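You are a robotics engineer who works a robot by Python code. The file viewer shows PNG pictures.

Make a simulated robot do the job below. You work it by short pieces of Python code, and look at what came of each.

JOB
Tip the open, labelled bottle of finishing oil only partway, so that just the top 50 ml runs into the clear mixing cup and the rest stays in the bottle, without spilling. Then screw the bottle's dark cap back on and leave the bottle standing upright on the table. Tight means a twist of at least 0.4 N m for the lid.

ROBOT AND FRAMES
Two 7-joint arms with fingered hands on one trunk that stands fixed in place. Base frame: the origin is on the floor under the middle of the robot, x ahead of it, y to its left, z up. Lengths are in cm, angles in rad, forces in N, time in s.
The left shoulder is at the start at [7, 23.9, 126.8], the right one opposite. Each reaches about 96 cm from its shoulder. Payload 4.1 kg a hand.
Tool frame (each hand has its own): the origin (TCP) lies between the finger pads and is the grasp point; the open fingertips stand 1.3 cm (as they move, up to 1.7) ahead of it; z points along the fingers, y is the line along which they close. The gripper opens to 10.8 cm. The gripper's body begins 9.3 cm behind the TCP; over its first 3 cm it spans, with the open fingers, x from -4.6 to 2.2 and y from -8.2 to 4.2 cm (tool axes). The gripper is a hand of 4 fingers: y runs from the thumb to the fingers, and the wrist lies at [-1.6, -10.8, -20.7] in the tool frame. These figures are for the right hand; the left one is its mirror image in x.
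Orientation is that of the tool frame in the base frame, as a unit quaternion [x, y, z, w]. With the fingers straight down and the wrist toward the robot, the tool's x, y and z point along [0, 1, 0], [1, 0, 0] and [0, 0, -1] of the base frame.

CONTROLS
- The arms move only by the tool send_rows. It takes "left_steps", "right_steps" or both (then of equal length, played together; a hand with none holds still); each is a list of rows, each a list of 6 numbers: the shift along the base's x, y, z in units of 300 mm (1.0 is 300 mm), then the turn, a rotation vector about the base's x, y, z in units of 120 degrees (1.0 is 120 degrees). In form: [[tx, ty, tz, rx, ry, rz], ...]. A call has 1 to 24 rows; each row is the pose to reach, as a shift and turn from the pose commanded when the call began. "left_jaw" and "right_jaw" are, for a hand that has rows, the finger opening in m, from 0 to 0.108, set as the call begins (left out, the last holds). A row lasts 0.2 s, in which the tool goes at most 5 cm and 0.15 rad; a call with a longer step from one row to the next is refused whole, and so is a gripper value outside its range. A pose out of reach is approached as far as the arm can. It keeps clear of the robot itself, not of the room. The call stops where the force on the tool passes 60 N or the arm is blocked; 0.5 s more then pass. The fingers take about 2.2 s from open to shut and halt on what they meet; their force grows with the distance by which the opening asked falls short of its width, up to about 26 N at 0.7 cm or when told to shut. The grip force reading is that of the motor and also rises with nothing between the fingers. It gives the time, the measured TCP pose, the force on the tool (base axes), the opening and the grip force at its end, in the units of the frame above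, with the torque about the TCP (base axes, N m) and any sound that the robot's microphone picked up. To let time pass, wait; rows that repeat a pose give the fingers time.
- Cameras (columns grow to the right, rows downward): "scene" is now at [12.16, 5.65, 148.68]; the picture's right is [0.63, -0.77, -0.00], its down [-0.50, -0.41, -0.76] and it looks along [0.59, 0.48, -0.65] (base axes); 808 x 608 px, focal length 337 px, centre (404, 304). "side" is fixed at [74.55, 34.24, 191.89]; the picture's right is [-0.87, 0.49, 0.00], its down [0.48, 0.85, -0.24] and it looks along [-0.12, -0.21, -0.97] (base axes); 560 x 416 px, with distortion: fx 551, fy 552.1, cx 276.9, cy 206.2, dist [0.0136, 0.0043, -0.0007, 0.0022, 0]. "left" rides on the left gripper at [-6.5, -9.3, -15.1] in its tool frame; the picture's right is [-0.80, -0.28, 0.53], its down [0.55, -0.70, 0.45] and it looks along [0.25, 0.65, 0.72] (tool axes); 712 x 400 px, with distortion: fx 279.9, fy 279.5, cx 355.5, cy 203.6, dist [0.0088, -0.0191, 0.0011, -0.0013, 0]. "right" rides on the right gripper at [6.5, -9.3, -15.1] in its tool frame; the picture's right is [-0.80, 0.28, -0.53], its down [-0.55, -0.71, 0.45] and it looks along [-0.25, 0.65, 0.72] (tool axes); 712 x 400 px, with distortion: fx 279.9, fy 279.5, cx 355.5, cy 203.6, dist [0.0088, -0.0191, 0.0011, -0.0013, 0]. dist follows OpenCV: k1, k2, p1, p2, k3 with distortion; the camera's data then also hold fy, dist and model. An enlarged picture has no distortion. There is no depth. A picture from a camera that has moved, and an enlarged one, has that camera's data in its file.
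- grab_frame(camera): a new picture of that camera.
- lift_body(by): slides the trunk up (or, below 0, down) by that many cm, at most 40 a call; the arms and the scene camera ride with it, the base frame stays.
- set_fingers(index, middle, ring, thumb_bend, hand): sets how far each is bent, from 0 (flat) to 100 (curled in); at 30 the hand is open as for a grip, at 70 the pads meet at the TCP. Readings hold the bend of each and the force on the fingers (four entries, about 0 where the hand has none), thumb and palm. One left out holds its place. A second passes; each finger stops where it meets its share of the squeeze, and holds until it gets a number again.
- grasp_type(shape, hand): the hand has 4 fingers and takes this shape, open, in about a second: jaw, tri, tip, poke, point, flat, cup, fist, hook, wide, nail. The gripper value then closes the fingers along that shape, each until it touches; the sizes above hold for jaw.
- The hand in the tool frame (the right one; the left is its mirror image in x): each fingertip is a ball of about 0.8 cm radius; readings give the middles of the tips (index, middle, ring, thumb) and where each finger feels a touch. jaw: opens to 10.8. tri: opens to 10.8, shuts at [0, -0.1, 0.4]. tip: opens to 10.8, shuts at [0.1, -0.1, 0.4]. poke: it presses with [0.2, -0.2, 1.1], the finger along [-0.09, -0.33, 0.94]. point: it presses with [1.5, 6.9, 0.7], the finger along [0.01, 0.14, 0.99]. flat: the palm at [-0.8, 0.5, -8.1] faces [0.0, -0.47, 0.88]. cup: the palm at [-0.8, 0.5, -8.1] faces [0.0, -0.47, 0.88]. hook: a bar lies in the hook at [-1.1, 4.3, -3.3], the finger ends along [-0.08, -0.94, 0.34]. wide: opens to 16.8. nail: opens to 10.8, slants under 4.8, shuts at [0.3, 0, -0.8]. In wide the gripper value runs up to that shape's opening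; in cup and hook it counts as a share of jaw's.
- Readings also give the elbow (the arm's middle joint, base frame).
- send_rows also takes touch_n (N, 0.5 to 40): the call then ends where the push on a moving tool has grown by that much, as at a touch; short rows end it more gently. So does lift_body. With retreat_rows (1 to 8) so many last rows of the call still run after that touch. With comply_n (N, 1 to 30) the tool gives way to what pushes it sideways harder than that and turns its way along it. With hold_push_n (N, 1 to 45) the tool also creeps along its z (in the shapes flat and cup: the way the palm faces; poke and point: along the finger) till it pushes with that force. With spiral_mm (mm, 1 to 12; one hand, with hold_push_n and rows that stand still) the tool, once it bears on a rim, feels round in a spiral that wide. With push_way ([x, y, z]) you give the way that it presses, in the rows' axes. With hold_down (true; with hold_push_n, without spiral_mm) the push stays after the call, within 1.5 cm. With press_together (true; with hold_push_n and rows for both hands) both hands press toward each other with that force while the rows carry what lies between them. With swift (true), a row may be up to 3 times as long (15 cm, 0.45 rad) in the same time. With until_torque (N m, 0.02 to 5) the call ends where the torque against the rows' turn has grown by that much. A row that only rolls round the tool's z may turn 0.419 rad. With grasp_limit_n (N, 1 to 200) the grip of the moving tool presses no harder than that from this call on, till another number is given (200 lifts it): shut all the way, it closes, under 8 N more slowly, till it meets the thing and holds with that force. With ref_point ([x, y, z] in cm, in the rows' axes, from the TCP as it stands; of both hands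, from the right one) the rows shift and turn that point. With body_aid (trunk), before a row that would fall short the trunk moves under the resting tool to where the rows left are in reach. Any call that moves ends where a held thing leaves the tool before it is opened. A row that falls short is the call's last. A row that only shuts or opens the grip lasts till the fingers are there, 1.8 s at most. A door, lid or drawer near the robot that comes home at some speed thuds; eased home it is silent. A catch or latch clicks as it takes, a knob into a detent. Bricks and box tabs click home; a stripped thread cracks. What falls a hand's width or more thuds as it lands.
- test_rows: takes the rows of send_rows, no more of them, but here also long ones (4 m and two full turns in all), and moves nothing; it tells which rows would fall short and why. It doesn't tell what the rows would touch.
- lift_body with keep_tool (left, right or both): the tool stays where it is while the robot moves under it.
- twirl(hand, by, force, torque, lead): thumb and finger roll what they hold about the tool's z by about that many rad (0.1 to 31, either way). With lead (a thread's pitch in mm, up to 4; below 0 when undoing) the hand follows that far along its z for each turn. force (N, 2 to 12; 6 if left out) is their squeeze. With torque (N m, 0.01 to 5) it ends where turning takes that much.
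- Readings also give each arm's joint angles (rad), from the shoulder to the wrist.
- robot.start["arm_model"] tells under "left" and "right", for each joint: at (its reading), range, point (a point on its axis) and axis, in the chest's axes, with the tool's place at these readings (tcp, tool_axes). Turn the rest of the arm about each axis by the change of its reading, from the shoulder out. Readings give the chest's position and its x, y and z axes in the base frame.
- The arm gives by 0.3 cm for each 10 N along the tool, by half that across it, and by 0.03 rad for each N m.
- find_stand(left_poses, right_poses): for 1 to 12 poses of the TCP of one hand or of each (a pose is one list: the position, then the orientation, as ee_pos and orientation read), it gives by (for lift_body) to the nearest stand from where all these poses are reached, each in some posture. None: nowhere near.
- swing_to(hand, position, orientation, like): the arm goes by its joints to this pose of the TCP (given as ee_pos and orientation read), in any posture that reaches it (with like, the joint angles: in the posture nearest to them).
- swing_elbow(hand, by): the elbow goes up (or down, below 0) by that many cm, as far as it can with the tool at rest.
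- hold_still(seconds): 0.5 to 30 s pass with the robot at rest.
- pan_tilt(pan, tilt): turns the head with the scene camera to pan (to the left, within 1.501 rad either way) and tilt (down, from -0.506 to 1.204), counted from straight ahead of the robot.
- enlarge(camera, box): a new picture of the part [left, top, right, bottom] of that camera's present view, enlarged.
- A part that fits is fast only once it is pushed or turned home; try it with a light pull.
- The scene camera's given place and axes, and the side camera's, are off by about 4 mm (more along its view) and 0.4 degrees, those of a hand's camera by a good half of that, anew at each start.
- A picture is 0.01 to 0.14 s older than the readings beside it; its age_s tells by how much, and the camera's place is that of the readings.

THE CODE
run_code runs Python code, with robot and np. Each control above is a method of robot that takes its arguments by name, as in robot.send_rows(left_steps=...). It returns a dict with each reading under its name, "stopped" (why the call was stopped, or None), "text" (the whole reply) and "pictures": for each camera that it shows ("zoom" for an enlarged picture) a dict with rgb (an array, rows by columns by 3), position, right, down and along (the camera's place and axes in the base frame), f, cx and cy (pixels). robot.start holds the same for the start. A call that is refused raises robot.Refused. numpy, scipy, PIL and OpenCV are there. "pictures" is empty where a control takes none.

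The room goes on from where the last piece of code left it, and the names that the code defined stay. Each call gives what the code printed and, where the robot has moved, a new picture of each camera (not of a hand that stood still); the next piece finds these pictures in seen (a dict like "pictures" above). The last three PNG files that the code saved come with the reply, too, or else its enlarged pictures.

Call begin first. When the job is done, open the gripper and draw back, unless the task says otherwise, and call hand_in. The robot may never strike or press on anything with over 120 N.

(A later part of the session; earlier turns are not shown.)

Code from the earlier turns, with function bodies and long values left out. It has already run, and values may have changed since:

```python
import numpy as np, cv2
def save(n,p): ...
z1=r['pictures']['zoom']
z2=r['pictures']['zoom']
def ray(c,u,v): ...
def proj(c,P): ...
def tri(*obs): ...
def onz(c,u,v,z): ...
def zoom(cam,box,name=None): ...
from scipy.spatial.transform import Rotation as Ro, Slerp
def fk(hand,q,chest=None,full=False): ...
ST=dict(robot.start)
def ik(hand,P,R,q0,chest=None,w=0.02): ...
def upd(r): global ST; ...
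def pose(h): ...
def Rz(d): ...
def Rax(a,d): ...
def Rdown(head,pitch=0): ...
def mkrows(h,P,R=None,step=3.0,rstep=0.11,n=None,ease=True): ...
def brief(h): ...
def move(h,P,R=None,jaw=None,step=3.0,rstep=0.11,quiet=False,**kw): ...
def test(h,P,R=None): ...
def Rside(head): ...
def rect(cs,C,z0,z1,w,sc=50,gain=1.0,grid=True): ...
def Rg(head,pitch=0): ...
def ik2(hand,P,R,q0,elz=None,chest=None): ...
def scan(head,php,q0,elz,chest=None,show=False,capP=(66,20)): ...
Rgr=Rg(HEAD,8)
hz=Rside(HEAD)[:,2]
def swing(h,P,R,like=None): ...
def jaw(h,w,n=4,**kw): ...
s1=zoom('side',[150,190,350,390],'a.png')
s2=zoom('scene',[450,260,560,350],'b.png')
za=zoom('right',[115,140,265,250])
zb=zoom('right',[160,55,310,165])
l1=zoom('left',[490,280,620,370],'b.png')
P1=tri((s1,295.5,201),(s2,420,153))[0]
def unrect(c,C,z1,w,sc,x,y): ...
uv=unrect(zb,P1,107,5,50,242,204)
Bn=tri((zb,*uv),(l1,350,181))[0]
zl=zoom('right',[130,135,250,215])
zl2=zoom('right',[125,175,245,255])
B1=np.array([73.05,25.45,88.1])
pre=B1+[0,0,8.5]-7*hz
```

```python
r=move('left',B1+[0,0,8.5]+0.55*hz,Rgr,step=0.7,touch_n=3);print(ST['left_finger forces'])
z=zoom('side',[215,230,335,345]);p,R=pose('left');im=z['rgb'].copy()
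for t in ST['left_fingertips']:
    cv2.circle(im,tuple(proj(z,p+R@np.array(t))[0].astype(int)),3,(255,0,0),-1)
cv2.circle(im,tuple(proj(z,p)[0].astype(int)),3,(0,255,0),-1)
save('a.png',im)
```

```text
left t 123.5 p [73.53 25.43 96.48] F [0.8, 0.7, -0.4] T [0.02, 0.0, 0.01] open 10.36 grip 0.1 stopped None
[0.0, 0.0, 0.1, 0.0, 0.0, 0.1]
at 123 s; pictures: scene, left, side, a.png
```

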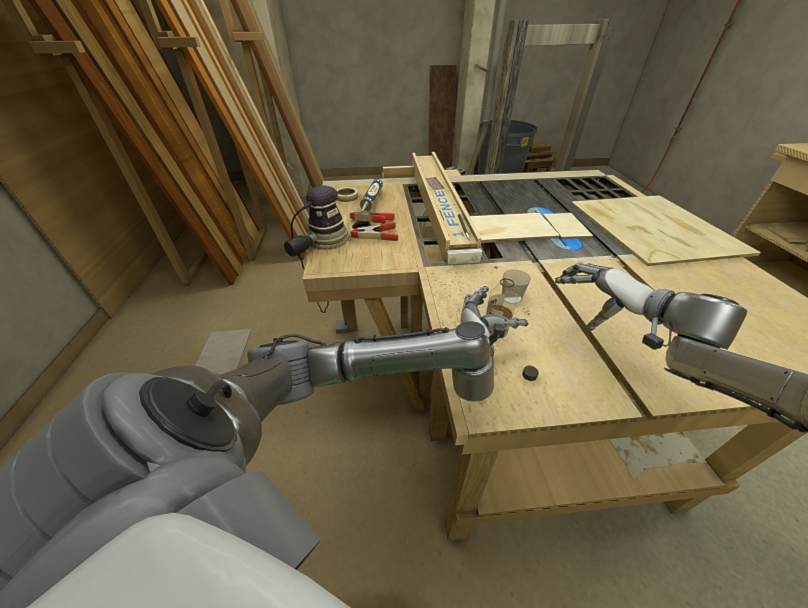

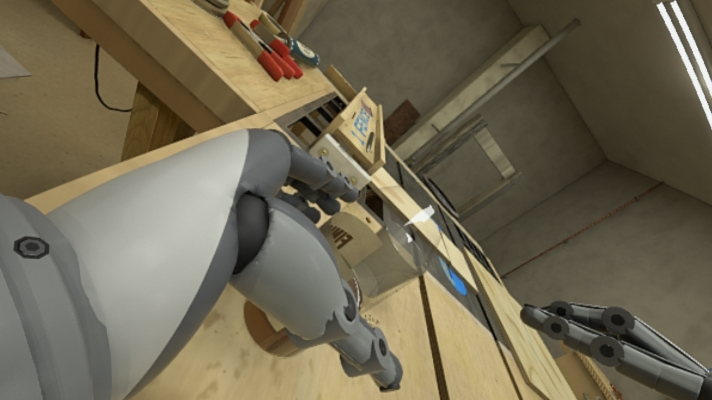

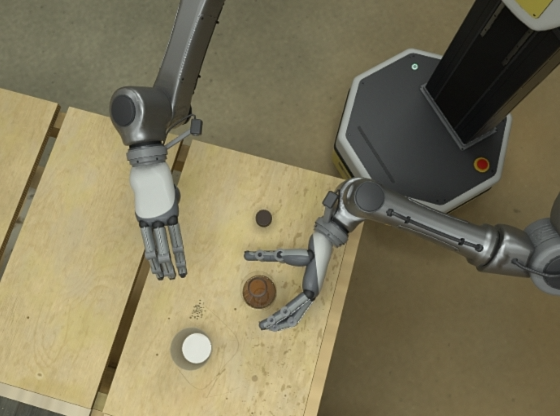

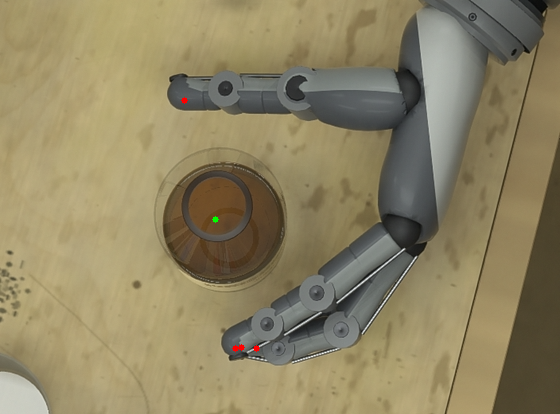

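```python
p,R=pose('left')
r=move('left',p+0.2*R[:,1],Rgr,jaw=0.072)
r=jaw('left',0.072,4)
r=jaw('left',0.0,8,grasp_limit_n=6)
r=jaw('left',0.0,6,grasp_limit_n=18)
print(r['text'])
z=zoom('side',[215,230,335,345],'a.png')
```

```text
left t 124.1 p [73.62 25.66 96.42] F [0.0, -0.1, 0.6] T [0.05, 0.01, -0.03] open 8.69 grip 0.0 stopped None
left t 125.3 p [73.62 25.66 96.43] F [0.2, 0.3, -0.6] T [0.01, 0.01, 0.02] open 7.2 grip 0.0 stopped None
[43.0, 43.0, 43.0, 43.0] [0.0, 0.0, 0.0, 0.1, 0.0, 0.1] [[-0.88, 4.34, 0.36], [1.01, 4.4, 0.42], [2.66, 4.46, -0.02], [0.49, -4.42, 0.29]]
left t 128.2 p [73.63 25.65 96.43] F [0.0, -1.4, -0.2] T [-0.01, -0.02, 0.04] open 5.62 grip 5.8 stopped None
[50.0, 49.0, 49.0, 49.0] [3.2, 1.5, 0.6, 0.0, 5.6, 0.1] [[-0.75, 3.41, 0.49], [0.89, 3.6, 0.32], [2.77, 3.68, -0.01], [0.4, -3.73, 0.33]]
left t 129.9 p [73.62 25.65 96.41] F [0.2, 0.3, 0.1] T [-0.05, 0.06, 0.01] open 5.37 grip 17.9 stopped None
[50.0, 50.0, 49.0, 52.0] [9.2, 4.7, 2.1, 0.1, 16.4, 0.0] [[-0.98, 3.31, 0.41], [0.94, 3.52, 0.42], [2.73, 3.62, 0.05], [0.29, -3.62, 0.27]]
clock: 129.9
left_ee_pos: [73.62, 25.65, 96.41]
left_orientation: [0.101, 0.749, -0.084, 0.649]
left_wrist_force: [0.2, 0.3, 0.1]
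left_mean force: [0.16, -0.78, -0.04]
left_ft_torque: [-0.05, 0.06, 0.01]
left_opening: 5.37
left_gripper_force: 17.9
left_shape: jaw
left_bend: [50.0, 50.0, 49.0, 52.0]
left_finger forces: [9.2, 4.7, 2.1, 0.1, 16.4, 0.0]
left_fingertips: [[-0.98, 3.31, 0.41], [0.94, 3.52, 0.42], [2.73, 3.62, 0.05], [0.29, -3.62, 0.27]]
left_touch: [[-0.87, 2.91, 0.43], [0.89, 3.02, 0.34], [2.71, 2.99, 0.0], [0.41, -2.95, 0.27]]
left_joint angles: [0.496, 0.702, -0.702, 1.85, 2.588, 1.276, -0.274]
left_elbow: [27.44, 45.15, 101.48]
right_ee_pos: [82.01, 12.18, 98.99]
right_orientation: [0.165, 0.939, 0.297, 0.052]
right_wrist_force: [0.5, 0.6, -1.5]
right_mean force: [-0.01, 0.13, -0.14]
right_ft_torque: [0.01, 0.02, 0.0]
right_opening: 10.75
right_gripper_force: 0.0
right_shape: jaw
right_bend: [30.0, 30.0, 30.0, 30.0]
right_finger forces: [0.1, 0.0, 0.1, 0.0, 0.0, 0.0]
right_fingertips: [[0.86, 6.1, 0.44], [-1.02, 6.3, 0.42], [-2.79, 6.23, -0.02], [-0.72, -6.09, 0.23]]
right_joint angles: [1.445, 0.284, -2.037, 0.735, 0.841, 0.623, 0.984]
right_elbow: [46.73, -21.71, 121.69]
left joints allow a turn about the tool's z of: [6.283, -0.349]
trunk travel left (down, up): [-77.5, 16.5]
chest position: [0.53, 0.01, 126.89]
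chest axes: [[1.0, 0.0, -0.0049], [0.0, 1.0, -0.0011], [0.0049, 0.0011, 1.0]]
head pan, tilt: [0.684, 0.705]
at 130 s; pictures: scene, left, side, a.png
```

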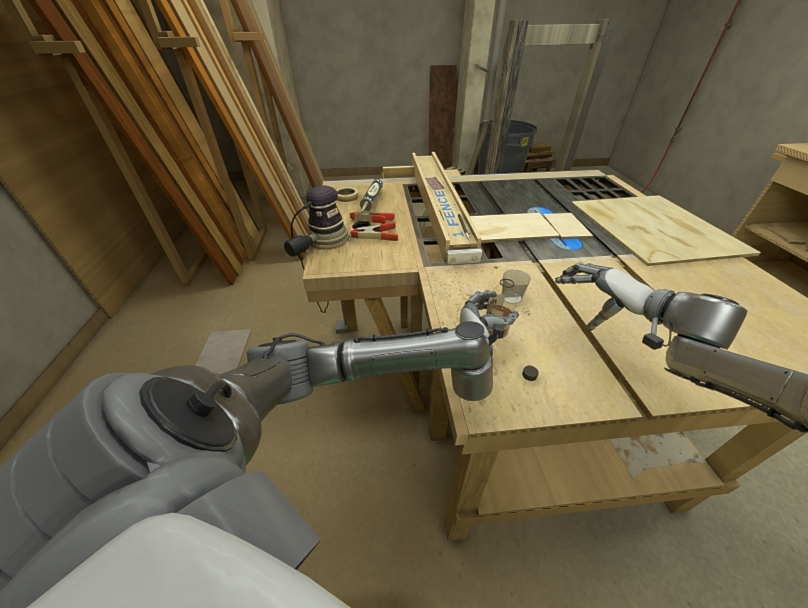

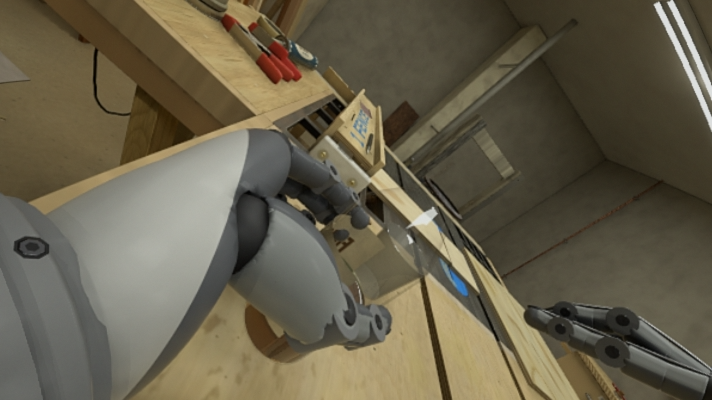

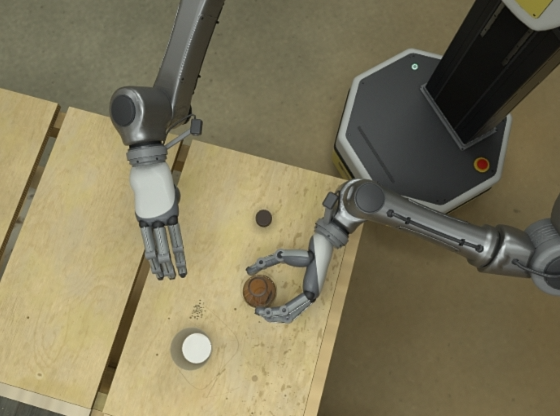

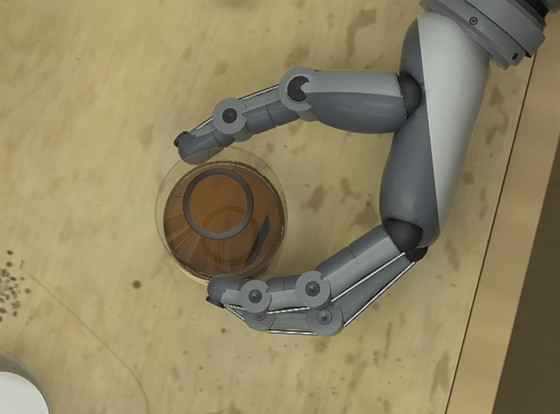

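```python
pG,RG=pose('left')
ref=zoom('left',[400,150,500,240],'a.png')
r=move('left',pG+[0,0,5],RG,step=0.5)
W0=[]
for i in range(3):
    r=upd(robot.hold_still(seconds=30));W0.append(r['left_mean force']);print(r['left_mean force'],r['left_ft_torque'],r['left_finger forces'],r['left_touch'])
z=zoom('left',[400,150,500,240],'b.png')
g=robot.grab_frame(camera='right')['pictures']['right'];save('c.png',g)
```

```text
left t 132.4 p [ 73.5   25.54 101.46] F [0.0, -0.2, -2.4] T [-0.01, -0.01, -0.05] open 5.37 grip 18.1 stopped None
[-0.01, 0.03, -1.87] [0.04, -0.02, -0.03] [8.8, 4.5, 2.4, 0.0, 14.5, 0.0] [[-0.83, 2.88, 0.37], [0.93, 2.92, 0.27], [2.77, 2.96, -0.07], [0.39, -2.99, -0.04]]
[0.01, 0.01, -1.85] [0.0, 0.0, -0.01] [9.1, 4.5, 2.8, 0.0, 15.2, 0.0] [[-0.9, 2.8, 0.24], [0.93, 2.81, 0.26], [2.58, 2.96, -0.22], [0.38, -3.08, 0.0]]
[0.03, 0.03, -1.87] [-0.01, -0.04, -0.02] [8.9, 4.5, 2.4, 0.1, 14.8, 0.1] [[-0.89, 2.95, 0.35], [0.88, 2.96, 0.26], [2.69, 3.0, -0.01], [0.37, -3.05, -0.01]]
at 222 s; pictures: scene, left, side, a.png, b.png, c.png
```

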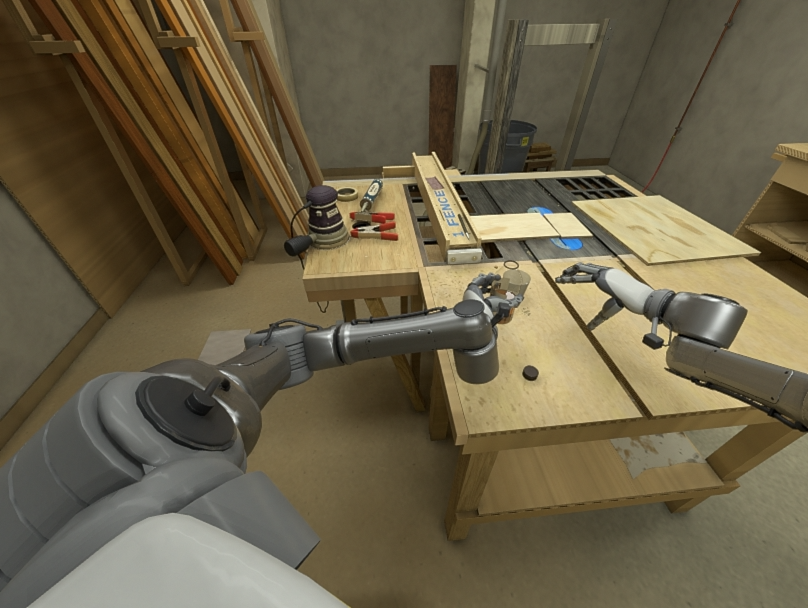

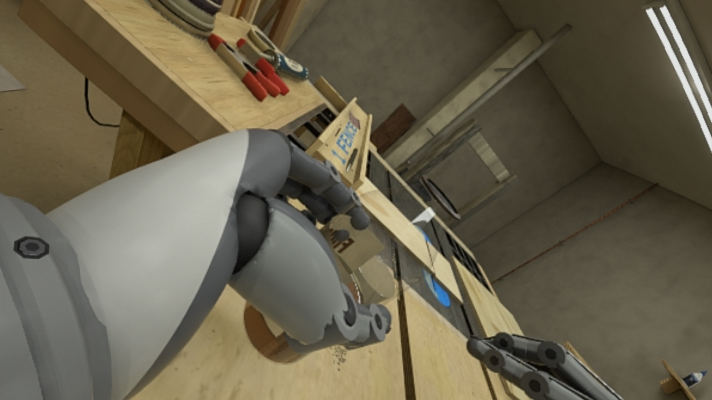

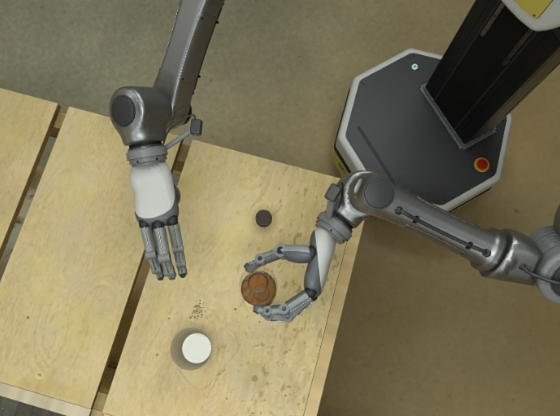

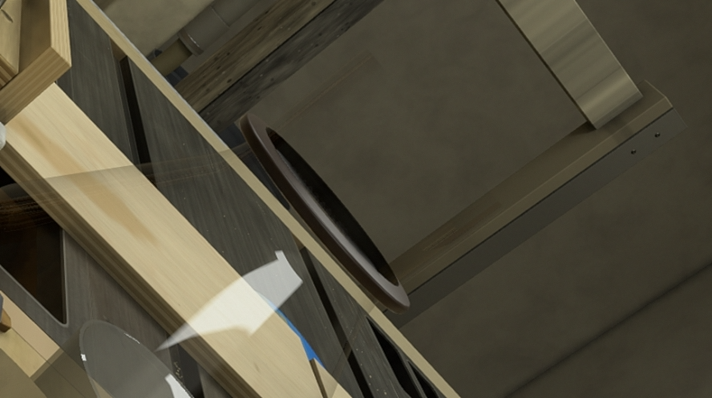

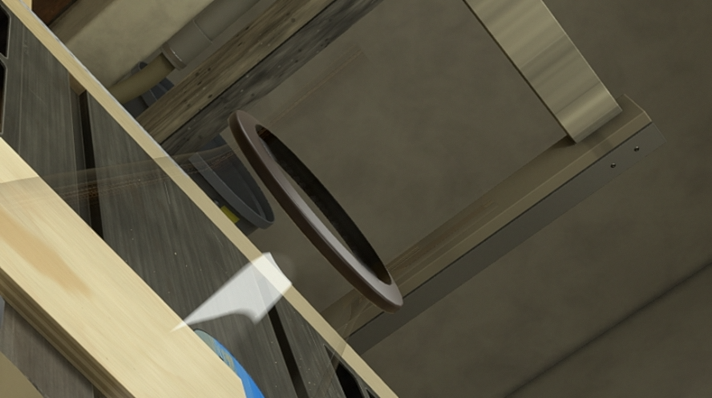

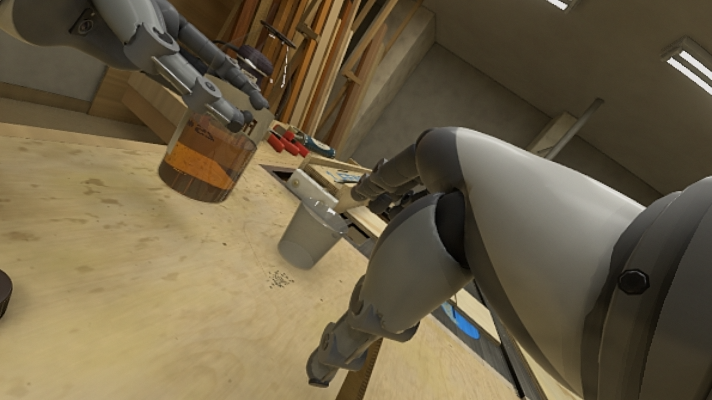

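```python
za=zoom('right',[140,105,290,215]);zb=zoom('right',[190,10,340,120])
save('a.png',rect([za,zb],Bn[:2],91,112,5,50,1.4))
zl1=zoom('left',[330,140,510,290]);zl2=zoom('left',[220,270,380,390])
save('b.png',rect([zl2,zl1],Bn[:2],89,112,5,45,1.6))
zs=zoom('side',[215,245,305,330],'c.png')
print(za['position'],zl1['position'])
```

```text
[ 70.27  -0.8  105.91] [ 57.85  20.25 110.12]
at 222 s; pictures: a.png, b.png, c.png
```

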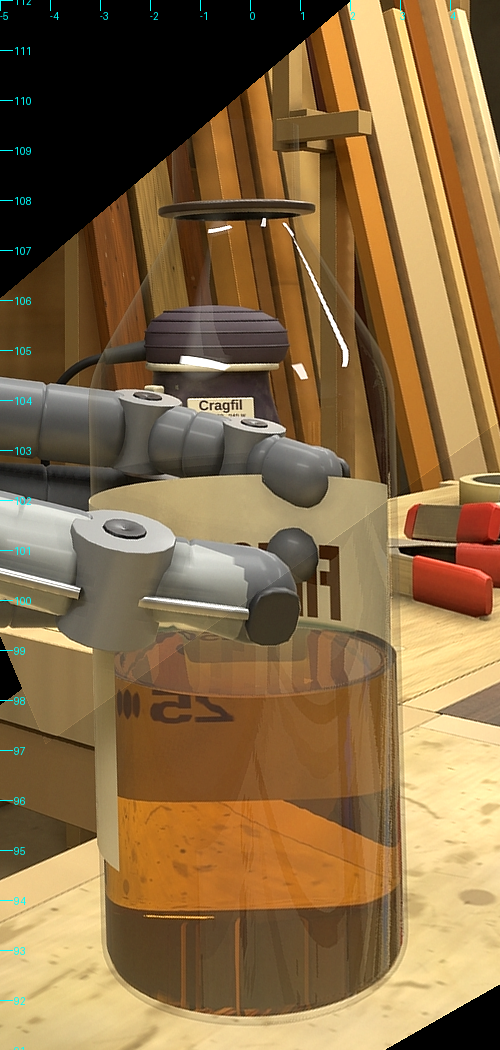

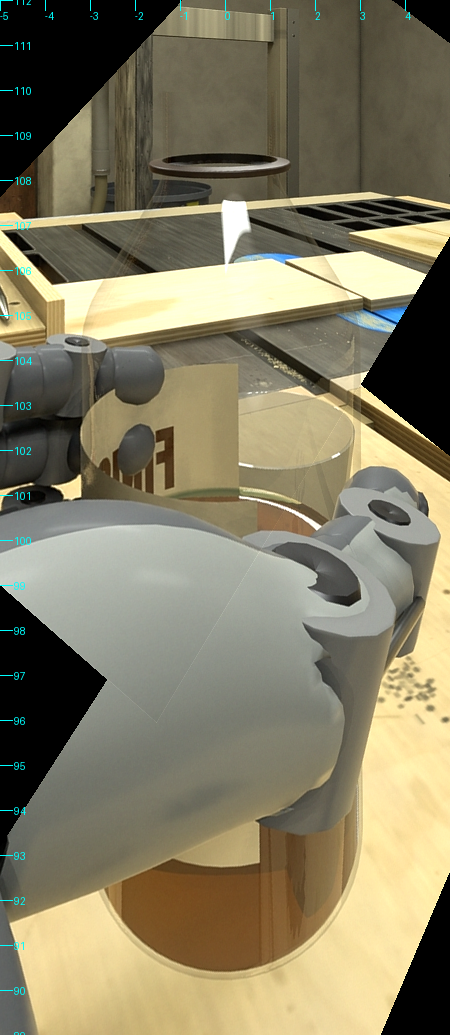

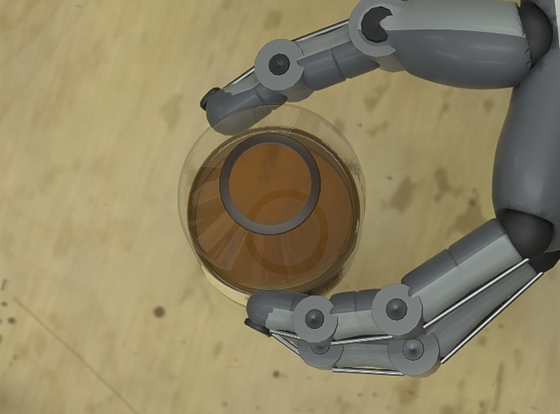

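```python
p,R=pose('left')
ax0=np.array([-0.026,0.005,1]);ax0/=np.linalg.norm(ax0)
a_t=R.T@ax0;m_t=R.T@(np.array([72.72,25.36,109.7])-p);print(a_t,m_t)
# upright hand orientation
def align(a,b):
    v=np.cross(a,b);return Ro.from_rotvec(v/np.linalg.norm(v)*np.arcsin(np.linalg.norm(v))).as_matrix()
Rup=align(ax0,[0,0,1])@R
prof=np.array([(0.15,2.8),(0.3,2.91),(11.0,2.91),(11.6,2.83),(12.2,2.6),(13.0,2.13),(14.0,1.5),(14.7,1.17),(16.55,1.17)])
def Vret(th,head=0):
    zs=np.linspace(0.15,16.55,800);r=np.interp(zs,*prof.T);t=np.radians(th)
    x0=1.17-((16.55-zs)*np.cos(t)+head)/np.sin(t)
    c=np.clip(x0/r,-1,1);A=r*r*(np.arccos(c)-c*np.sqrt(1-c*c));return A.sum()*(zs[1]-zs[0])
for th in range(78,93): print(th,round(Vret(th),1),round(Vret(th,0.15),1))
R3=Rdown(55,33);test('right',[84.5,8,97.5],R3)
r=move('right',[84.5,8,97.5],R3,step=1.5)
```

```text
[-0.986  0.005 -0.169] [-8.109 -0.306 -1.86 ]
78 237.9 249.1
79 225.8 237.3
80 213.2 224.9
81 200.3 212.2
82 187.2 199.2
83 174.0 186.1
84 160.8 172.8
85 147.6 159.6
86 134.4 146.3
87 121.4 133.2
88 108.6 120.2
89 96.0 107.4
90 83.8 94.8
91 72.0 82.7
92 60.7 70.9
every row is in reach
right fingertips at the last pose, as now bent (base frame): [[86.6, 12.7, 100.6], [88.2, 11.7, 100.6], [89.5, 10.4, 101.0], [82.0, 3.3, 94.1]]
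right t 223.7 p [84.22  7.73 97.61] F [-0.1, -0.8, -1.1] T [0.02, 0.02, -0.03] open 10.75 grip 0.1 stopped None
at 224 s; pictures: scene, right, side
```

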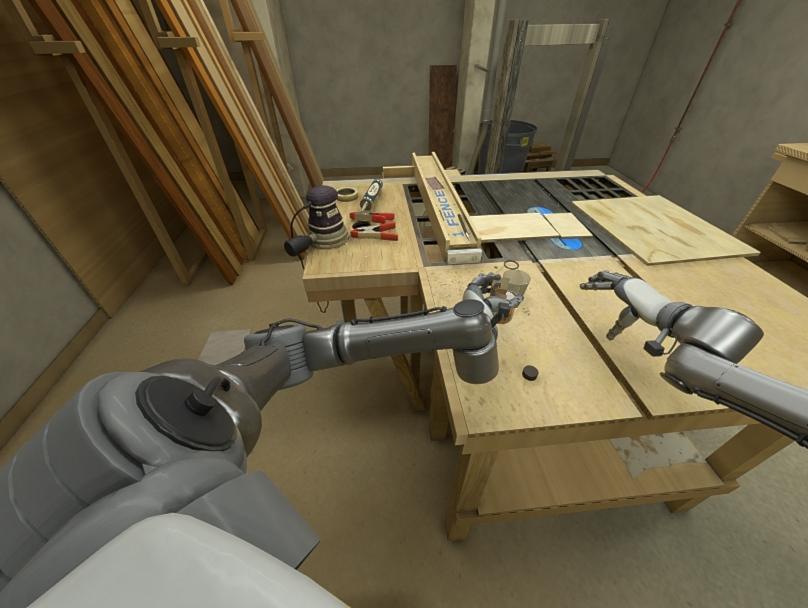

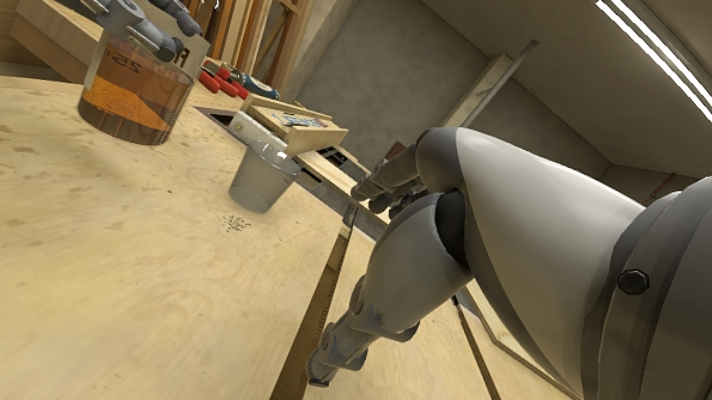

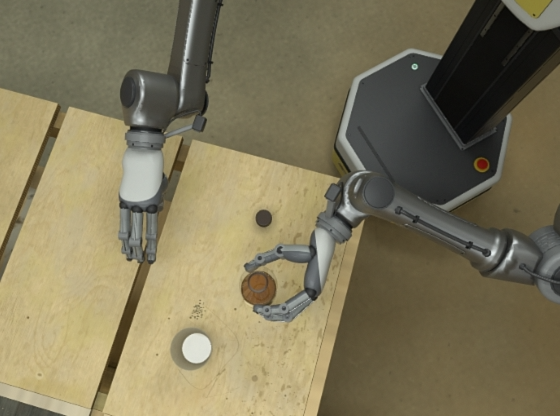

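```python
PH=-65;dP=np.array([np.cos(np.radians(PH)),np.sin(np.radians(PH)),0]);axP=np.cross([0,0,1],dP)
CUP=np.array([87.85,28.3,88.05])
def ppose(th,M):
    R=Rax(axP,th)@Rup;return np.array(M)-R@m_t,R
def tilt():
    p,R=pose('left');a=R@a_t;return np.degrees(np.arccos(a[2])),p+R@m_t
def path(h,poses,**kw):
    p0,R0=pose(h)
    rows=[list(np.r_[(P-p0)/30,Ro.from_matrix(R@R0.T).as_rotvec()/np.radians(120)]) for P,R in poses]
    t=robot.test_rows(**{h+'_steps':rows})['text']
    if 'every row is in reach' not in t: print(t);return None
    r=upd(robot.send_rows(**{h+'_steps':rows},**kw));brief(h);return r
def sm(n): s=np.arange(1,n+1)/n;return s*s*(3-2*s)
def goto(th,M,n=20,**kw):
    t0,M0=tilt()
    if t0<3:t0=0
    r=path('left',[ppose(t0+(th-t0)*s,M0+(np.array(M)-M0)*s) for s in sm(n)],**kw)
    print('tilt',tilt(),ST['left_joint angles'],ST['left_finger forces']);return r
cup_empty=zoom('right',[210,125,325,225])
goto(0,[75,29,113.5],12)
goto(0,CUP-8*dP+[0,0,25.5],16)
goto(50,CUP-1.0*dP+[0,0,17.5],24)
```

```text
left t 226.6 p [ 75.63  29.23 105.13] F [0.3, 0.2, -1.5] T [0.02, -0.04, 0.02] open 5.25 grip 18.0 stopped None
tilt (np.float64(0.16317682314884885), array([ 75.103,  29.04 , 113.437])) [0.583, 0.831, -0.588, 1.918, 2.834, 1.29, -0.408] [8.9, 4.4, 2.7, 0.0, 14.8, 0.1]
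left t 230.3 p [ 85.12  35.81 105.42] F [0.4, 0.0, -1.6] T [0.01, -0.01, 0.02] open 5.25 grip 18.2 stopped None
tilt (np.float64(0.38351727292224536), array([ 84.531,  35.605, 113.722])) [0.639, 0.745, -0.419, 1.541, 2.861, 0.949, -0.525] [8.8, 4.3, 2.6, 0.1, 14.5, 0.0]
left t 235.6 p [ 85.31  35.25 100.17] F [-0.3, 0.0, -1.9] T [-0.04, 0.0, 0.01] open 5.25 grip 18.2 stopped None
tilt (np.float64(50.07292737343805), array([ 87.494,  29.262, 105.526])) [0.763, 0.756, -0.654, 1.477, 2.798, 1.143, -1.185] [8.9, 4.5, 2.0, 0.1, 15.4, 0.1]
at 236 s; pictures: scene, left, side, 078_zoom.png
```

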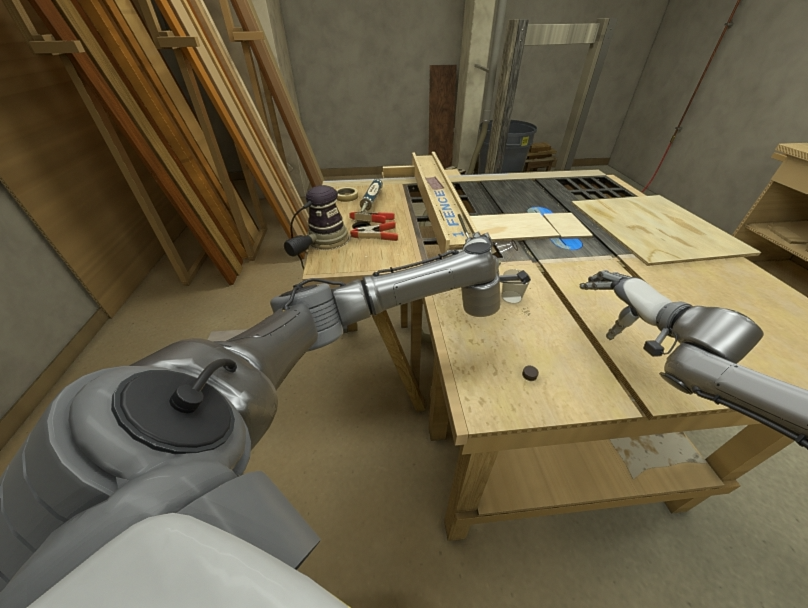

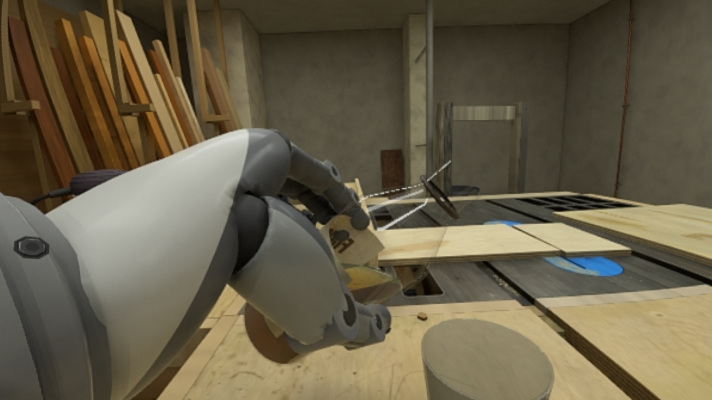

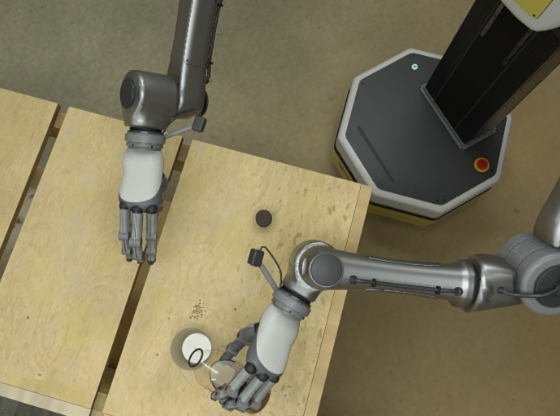

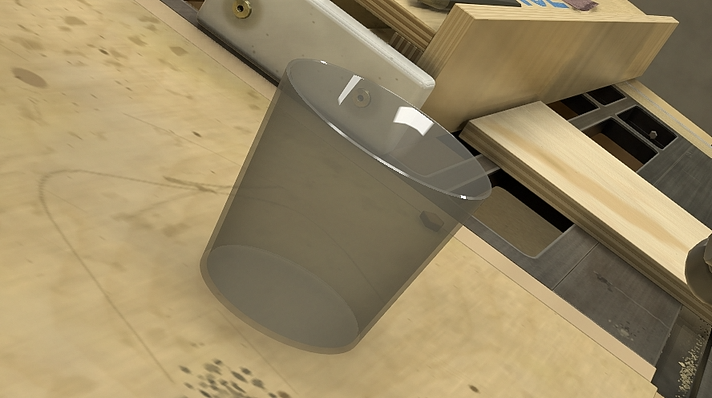

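```python
print(ST['left_elbow'])
r=upd(robot.swing_elbow(hand='left',by=-6));print(ST['left_elbow'],ST['left_joint angles'],tilt())
outer=np.array([(0,3.06),(11.0,3.06),(11.6,2.97),(12.2,2.73),(13.0,2.27),(14.0,1.63),(14.7,1.3),(14.8,1.58),(15.05,1.58),(15.1,1.3),(16.55,1.3)])
def clear(th,M):
    a=Rax(axP,th)@np.array([0,0,1.]);ph=np.linspace(0,2*np.pi,120)
    rim=CUP+np.stack([3.57*np.cos(ph),3.57*np.sin(ph),7.05+0*ph],1)-np.array(M)
    s=rim@a;rad=np.linalg.norm(rim-np.outer(s,a),axis=1)
    zs=np.linspace(0,16.55,200);rr=np.interp(zs,*outer.T)
    return np.min(np.hypot((s+16.55)[:,None]-zs,rad[:,None]-rr)).round(2)
for th,h in((70,13.5),(76,12.3),(80,11.6),(84,11.1),(88,10.8),(90,10.8)):print(th,clear(th,CUP-0.3*dP+[0,0,h]))
goto(70,CUP-0.5*dP+[0,0,13.6],20)
def look():
    global zL,zR,zS
    zL=zoom('left',[330,140,600,400],'a.png');zR=zoom('right',[200,70,360,225],'b.png');zS=zoom('side',[155,315,255,390],'c.png')
look()
```

```text
[34.69, 45.01, 109.16]
[32.69, 41.3, 103.01] [0.623, 0.576, -0.319, 1.492, 2.681, 1.025, -1.454] (np.float64(50.12704127666432), array([ 87.495,  29.262, 105.512]))
70 1.9
76 1.43
80 1.22
84 1.17
88 1.26
90 1.42
left t 241.2 p [84.86 35.99 98.57] F [0.5, -0.2, -1.4] T [-0.04, 0.02, -0.01] open 5.22 grip 17.9 stopped None
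tilt (np.float64(70.17366466095113), array([ 87.596,  28.661, 101.417])) [0.665, 0.618, -0.44, 1.47, 2.639, 1.086, -1.669] [8.8, 3.9, 2.5, 0.1, 15.4, 0.1]
at 241 s; pictures: scene, left, side, a.png, b.png, c.png
```

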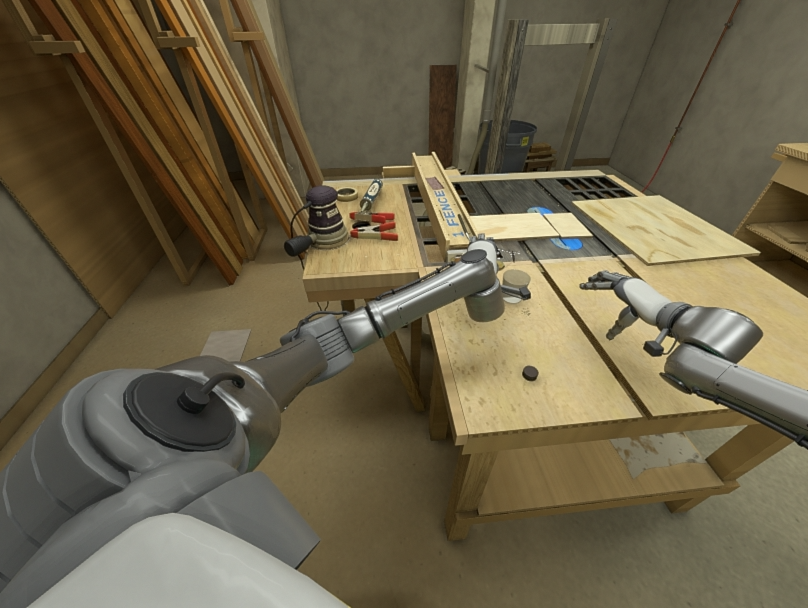

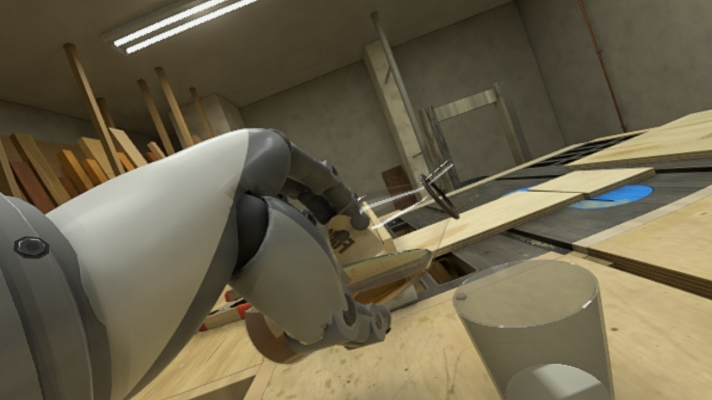

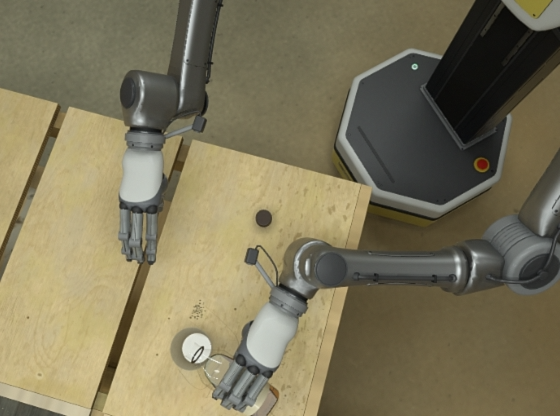

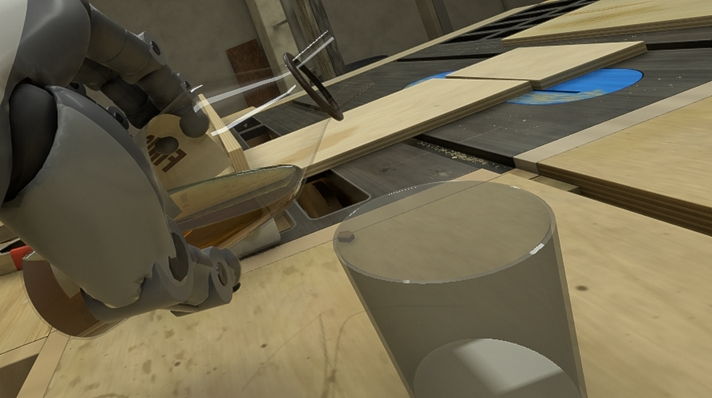

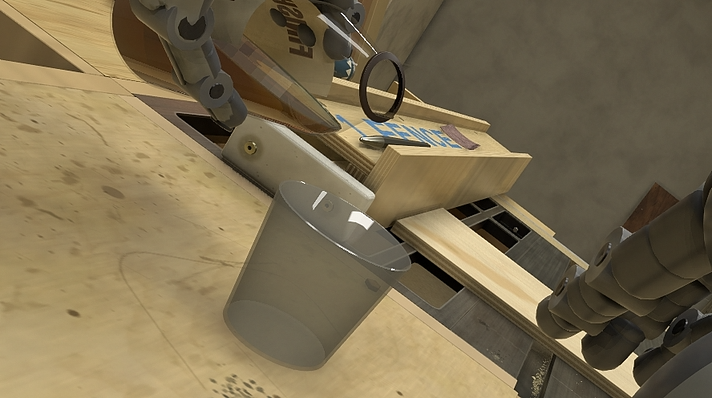

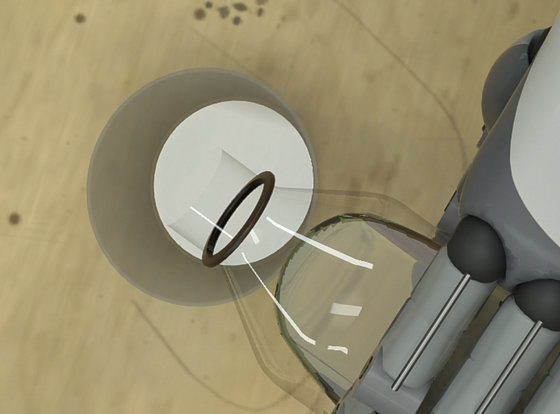

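```python
ring=tri((zL,313,86),(zR,382,87),(zS,239,219));rim=tri((zL,445,230),(zR,346,226),(zS,204,187))
p,R=pose('left');print(ring,p+R@(m_t-1.62*a_t),rim)
goto(79,CUP-0.2*dP+[0,0,11.8],20)
r=upd(robot.hold_still(seconds=2))
look()
```

```text
(array([ 86.52,  29.93, 101.32]), [0.21, 0.24, 0.12]) [ 86.96   30.045 100.868] (array([87.87, 28.09, 94.94]), [0.4, 0.28, 0.25])
left t 245.8 p [84.8  36.27 98.44] F [0.1, -0.2, -1.6] T [-0.01, -0.03, 0.0] open 5.1 grip 18.5 stopped None
tilt (np.float64(78.62014435279261), array([ 87.753,  28.668, 100.115])) [0.691, 0.623, -0.49, 1.45, 2.623, 1.121, -1.772] [9.5, 5.9, 2.6, 0.0, 18.0, 0.1]
at 248 s; pictures: scene, left, side, a.png, b.png, c.png
```

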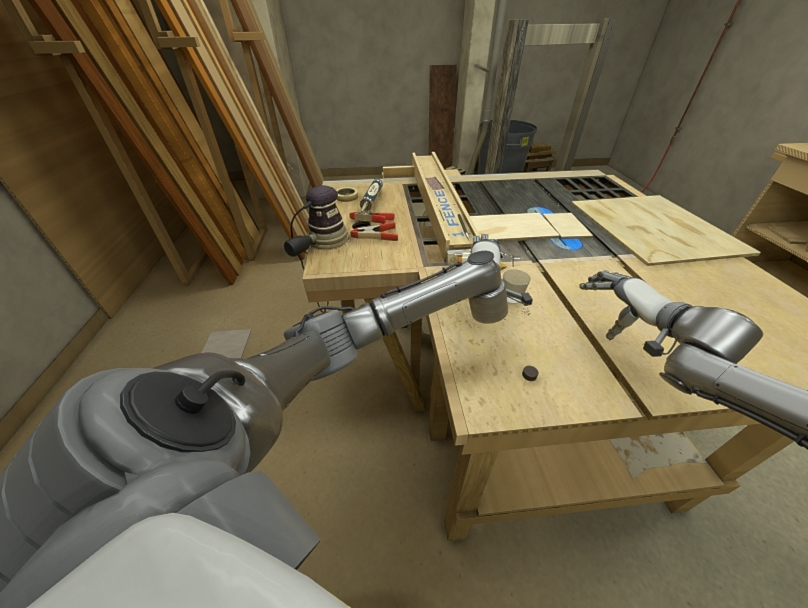

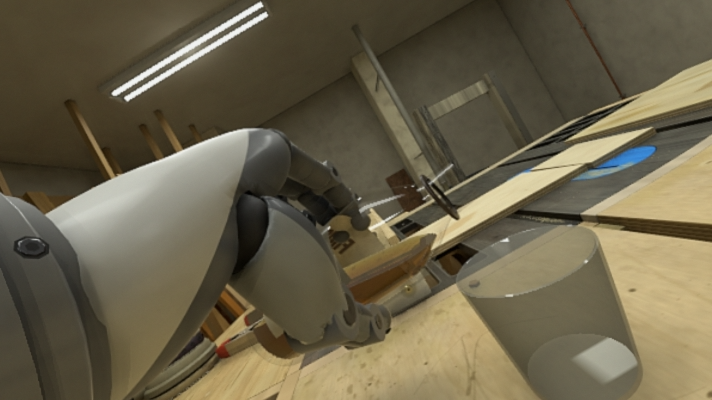

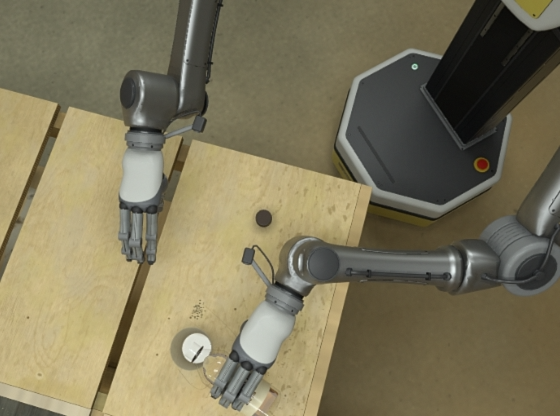

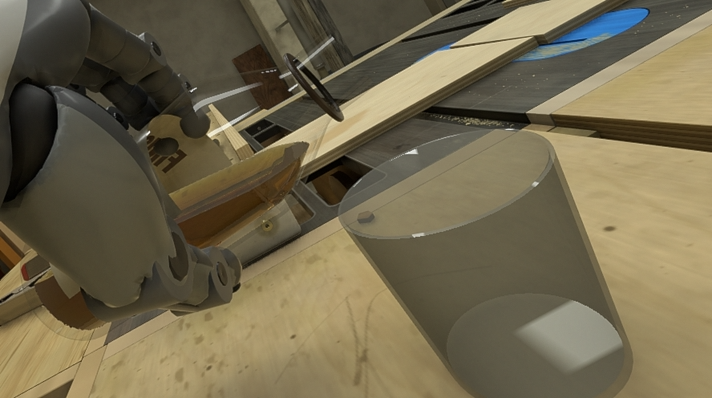

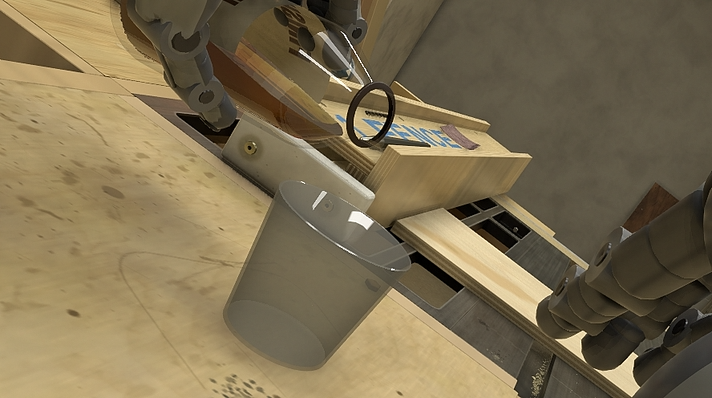

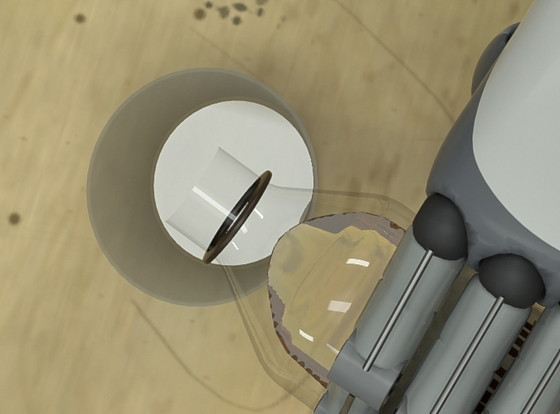

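```python
MP=CUP+np.array([0.45,-0.1,10.8])
goto(83,MP+[0,0,0.1],16)
r=upd(robot.hold_still(seconds=3))
def look():
    global zL,zR,zS
    zL=zoom('left',[380,170,680,400],'a.png');zR=zoom('right',[205,100,345,225],'b.png');zS=zoom('side',[155,315,255,390],'c.png')
look()
```

```text
left t 251.7 p [85.39 35.77 97.83] F [-0.3, -0.7, -2.8] T [-0.04, -0.03, 0.0] open 5.09 grip 18.2 stopped None
tilt (np.float64(83.13141329566211), array([88.355, 28.058, 98.855])) [0.714, 0.607, -0.522, 1.412, 2.59, 1.122, -1.806] [10.3, 5.9, 2.4, 0.1, 18.3, 0.0]
at 255 s; pictures: scene, left, side, a.png, b.png, c.png
```

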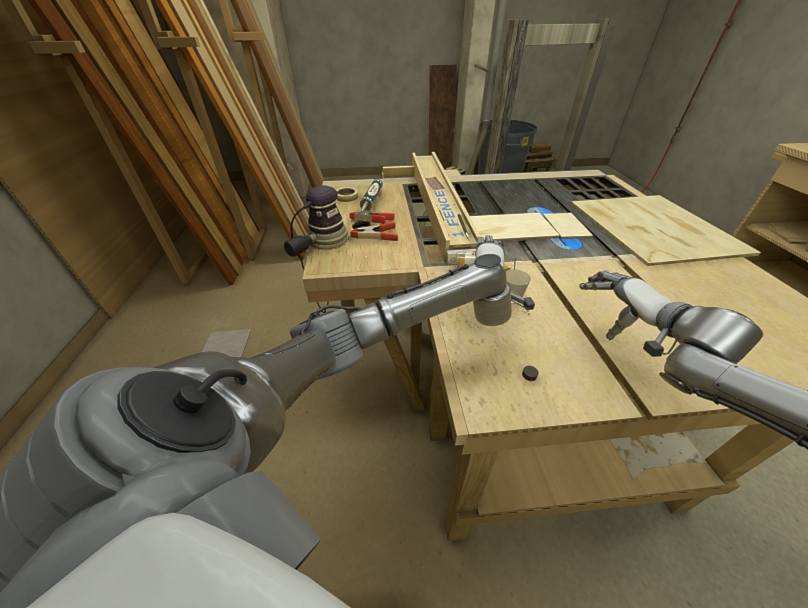

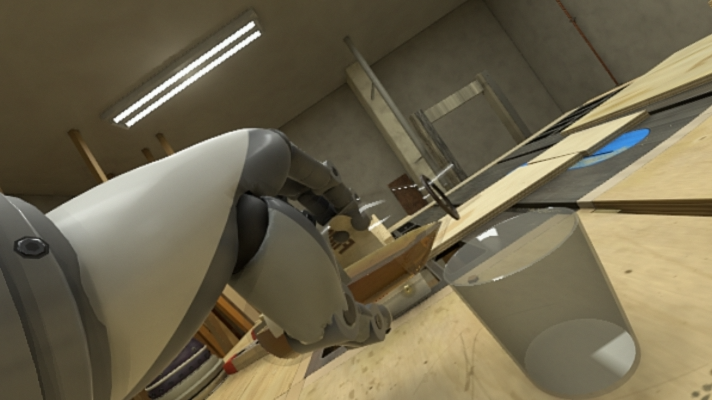

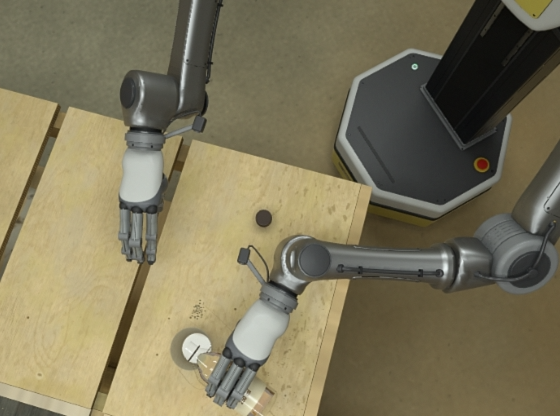

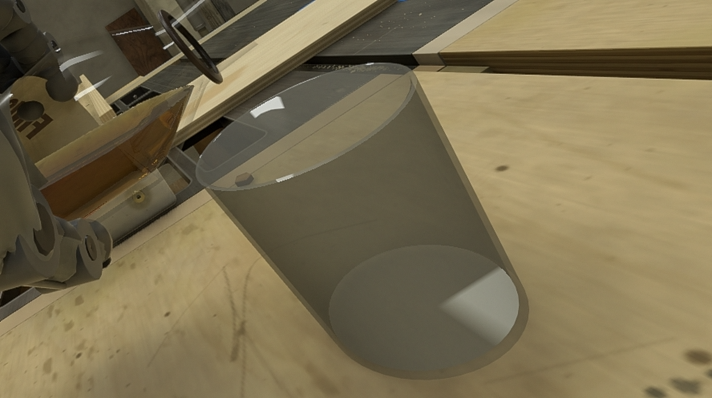

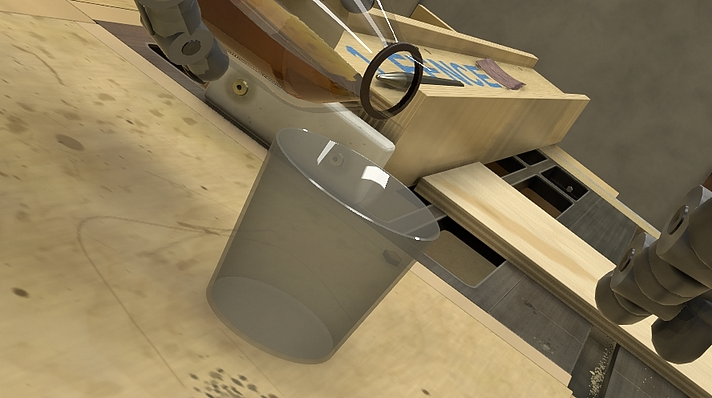

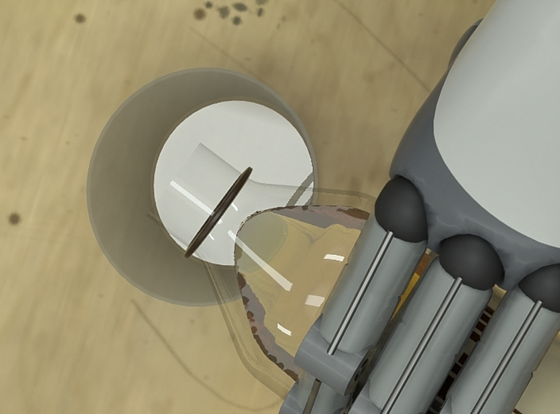

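```python
def cupV(h): r0=2.62;r=r0+0.1176*h;return np.pi*h*(r0*r0+r0*r+r*r)/3
hs=np.linspace(0,6.8,300)
def cupH(V): return np.interp(V,cupV(hs),hs)
def circ(C,z,r,n=200):
    a=np.linspace(0,2*np.pi,n);return np.stack([C[0]+r*np.cos(a),C[1]+r*np.sin(a),z+0*a],1)
def torect(c,C,z1,w,sc,P):
    d=np.array([C[0],C[1],0])-c['position'];d[2]=0;D=np.linalg.norm(d);d/=D;rt=np.cross(d,[0,0,1])
    Q=P-c['position'];Q=Q*(D/(Q@d))[:,None]
    return np.stack([(Q@rt+w)*sc,(z1-(Q[:,2]+c['position'][2]))*sc],1)
zc=zoom('right',[212,132,322,222])
save('a.png',rect([zc],CUP[:2],86,97,4.5,80,1.5))
zd=zoom('left',[430,195,680,400])
save('b.png',rect([zd],CUP[:2],84,98,4.5,70,1.5))
print(zc['position'],zd['position'])
```

```text
[ 69.78  -1.55 105.15] [ 74.08  20.97 100.7 ]
at 255 s; pictures: a.png, b.png
```

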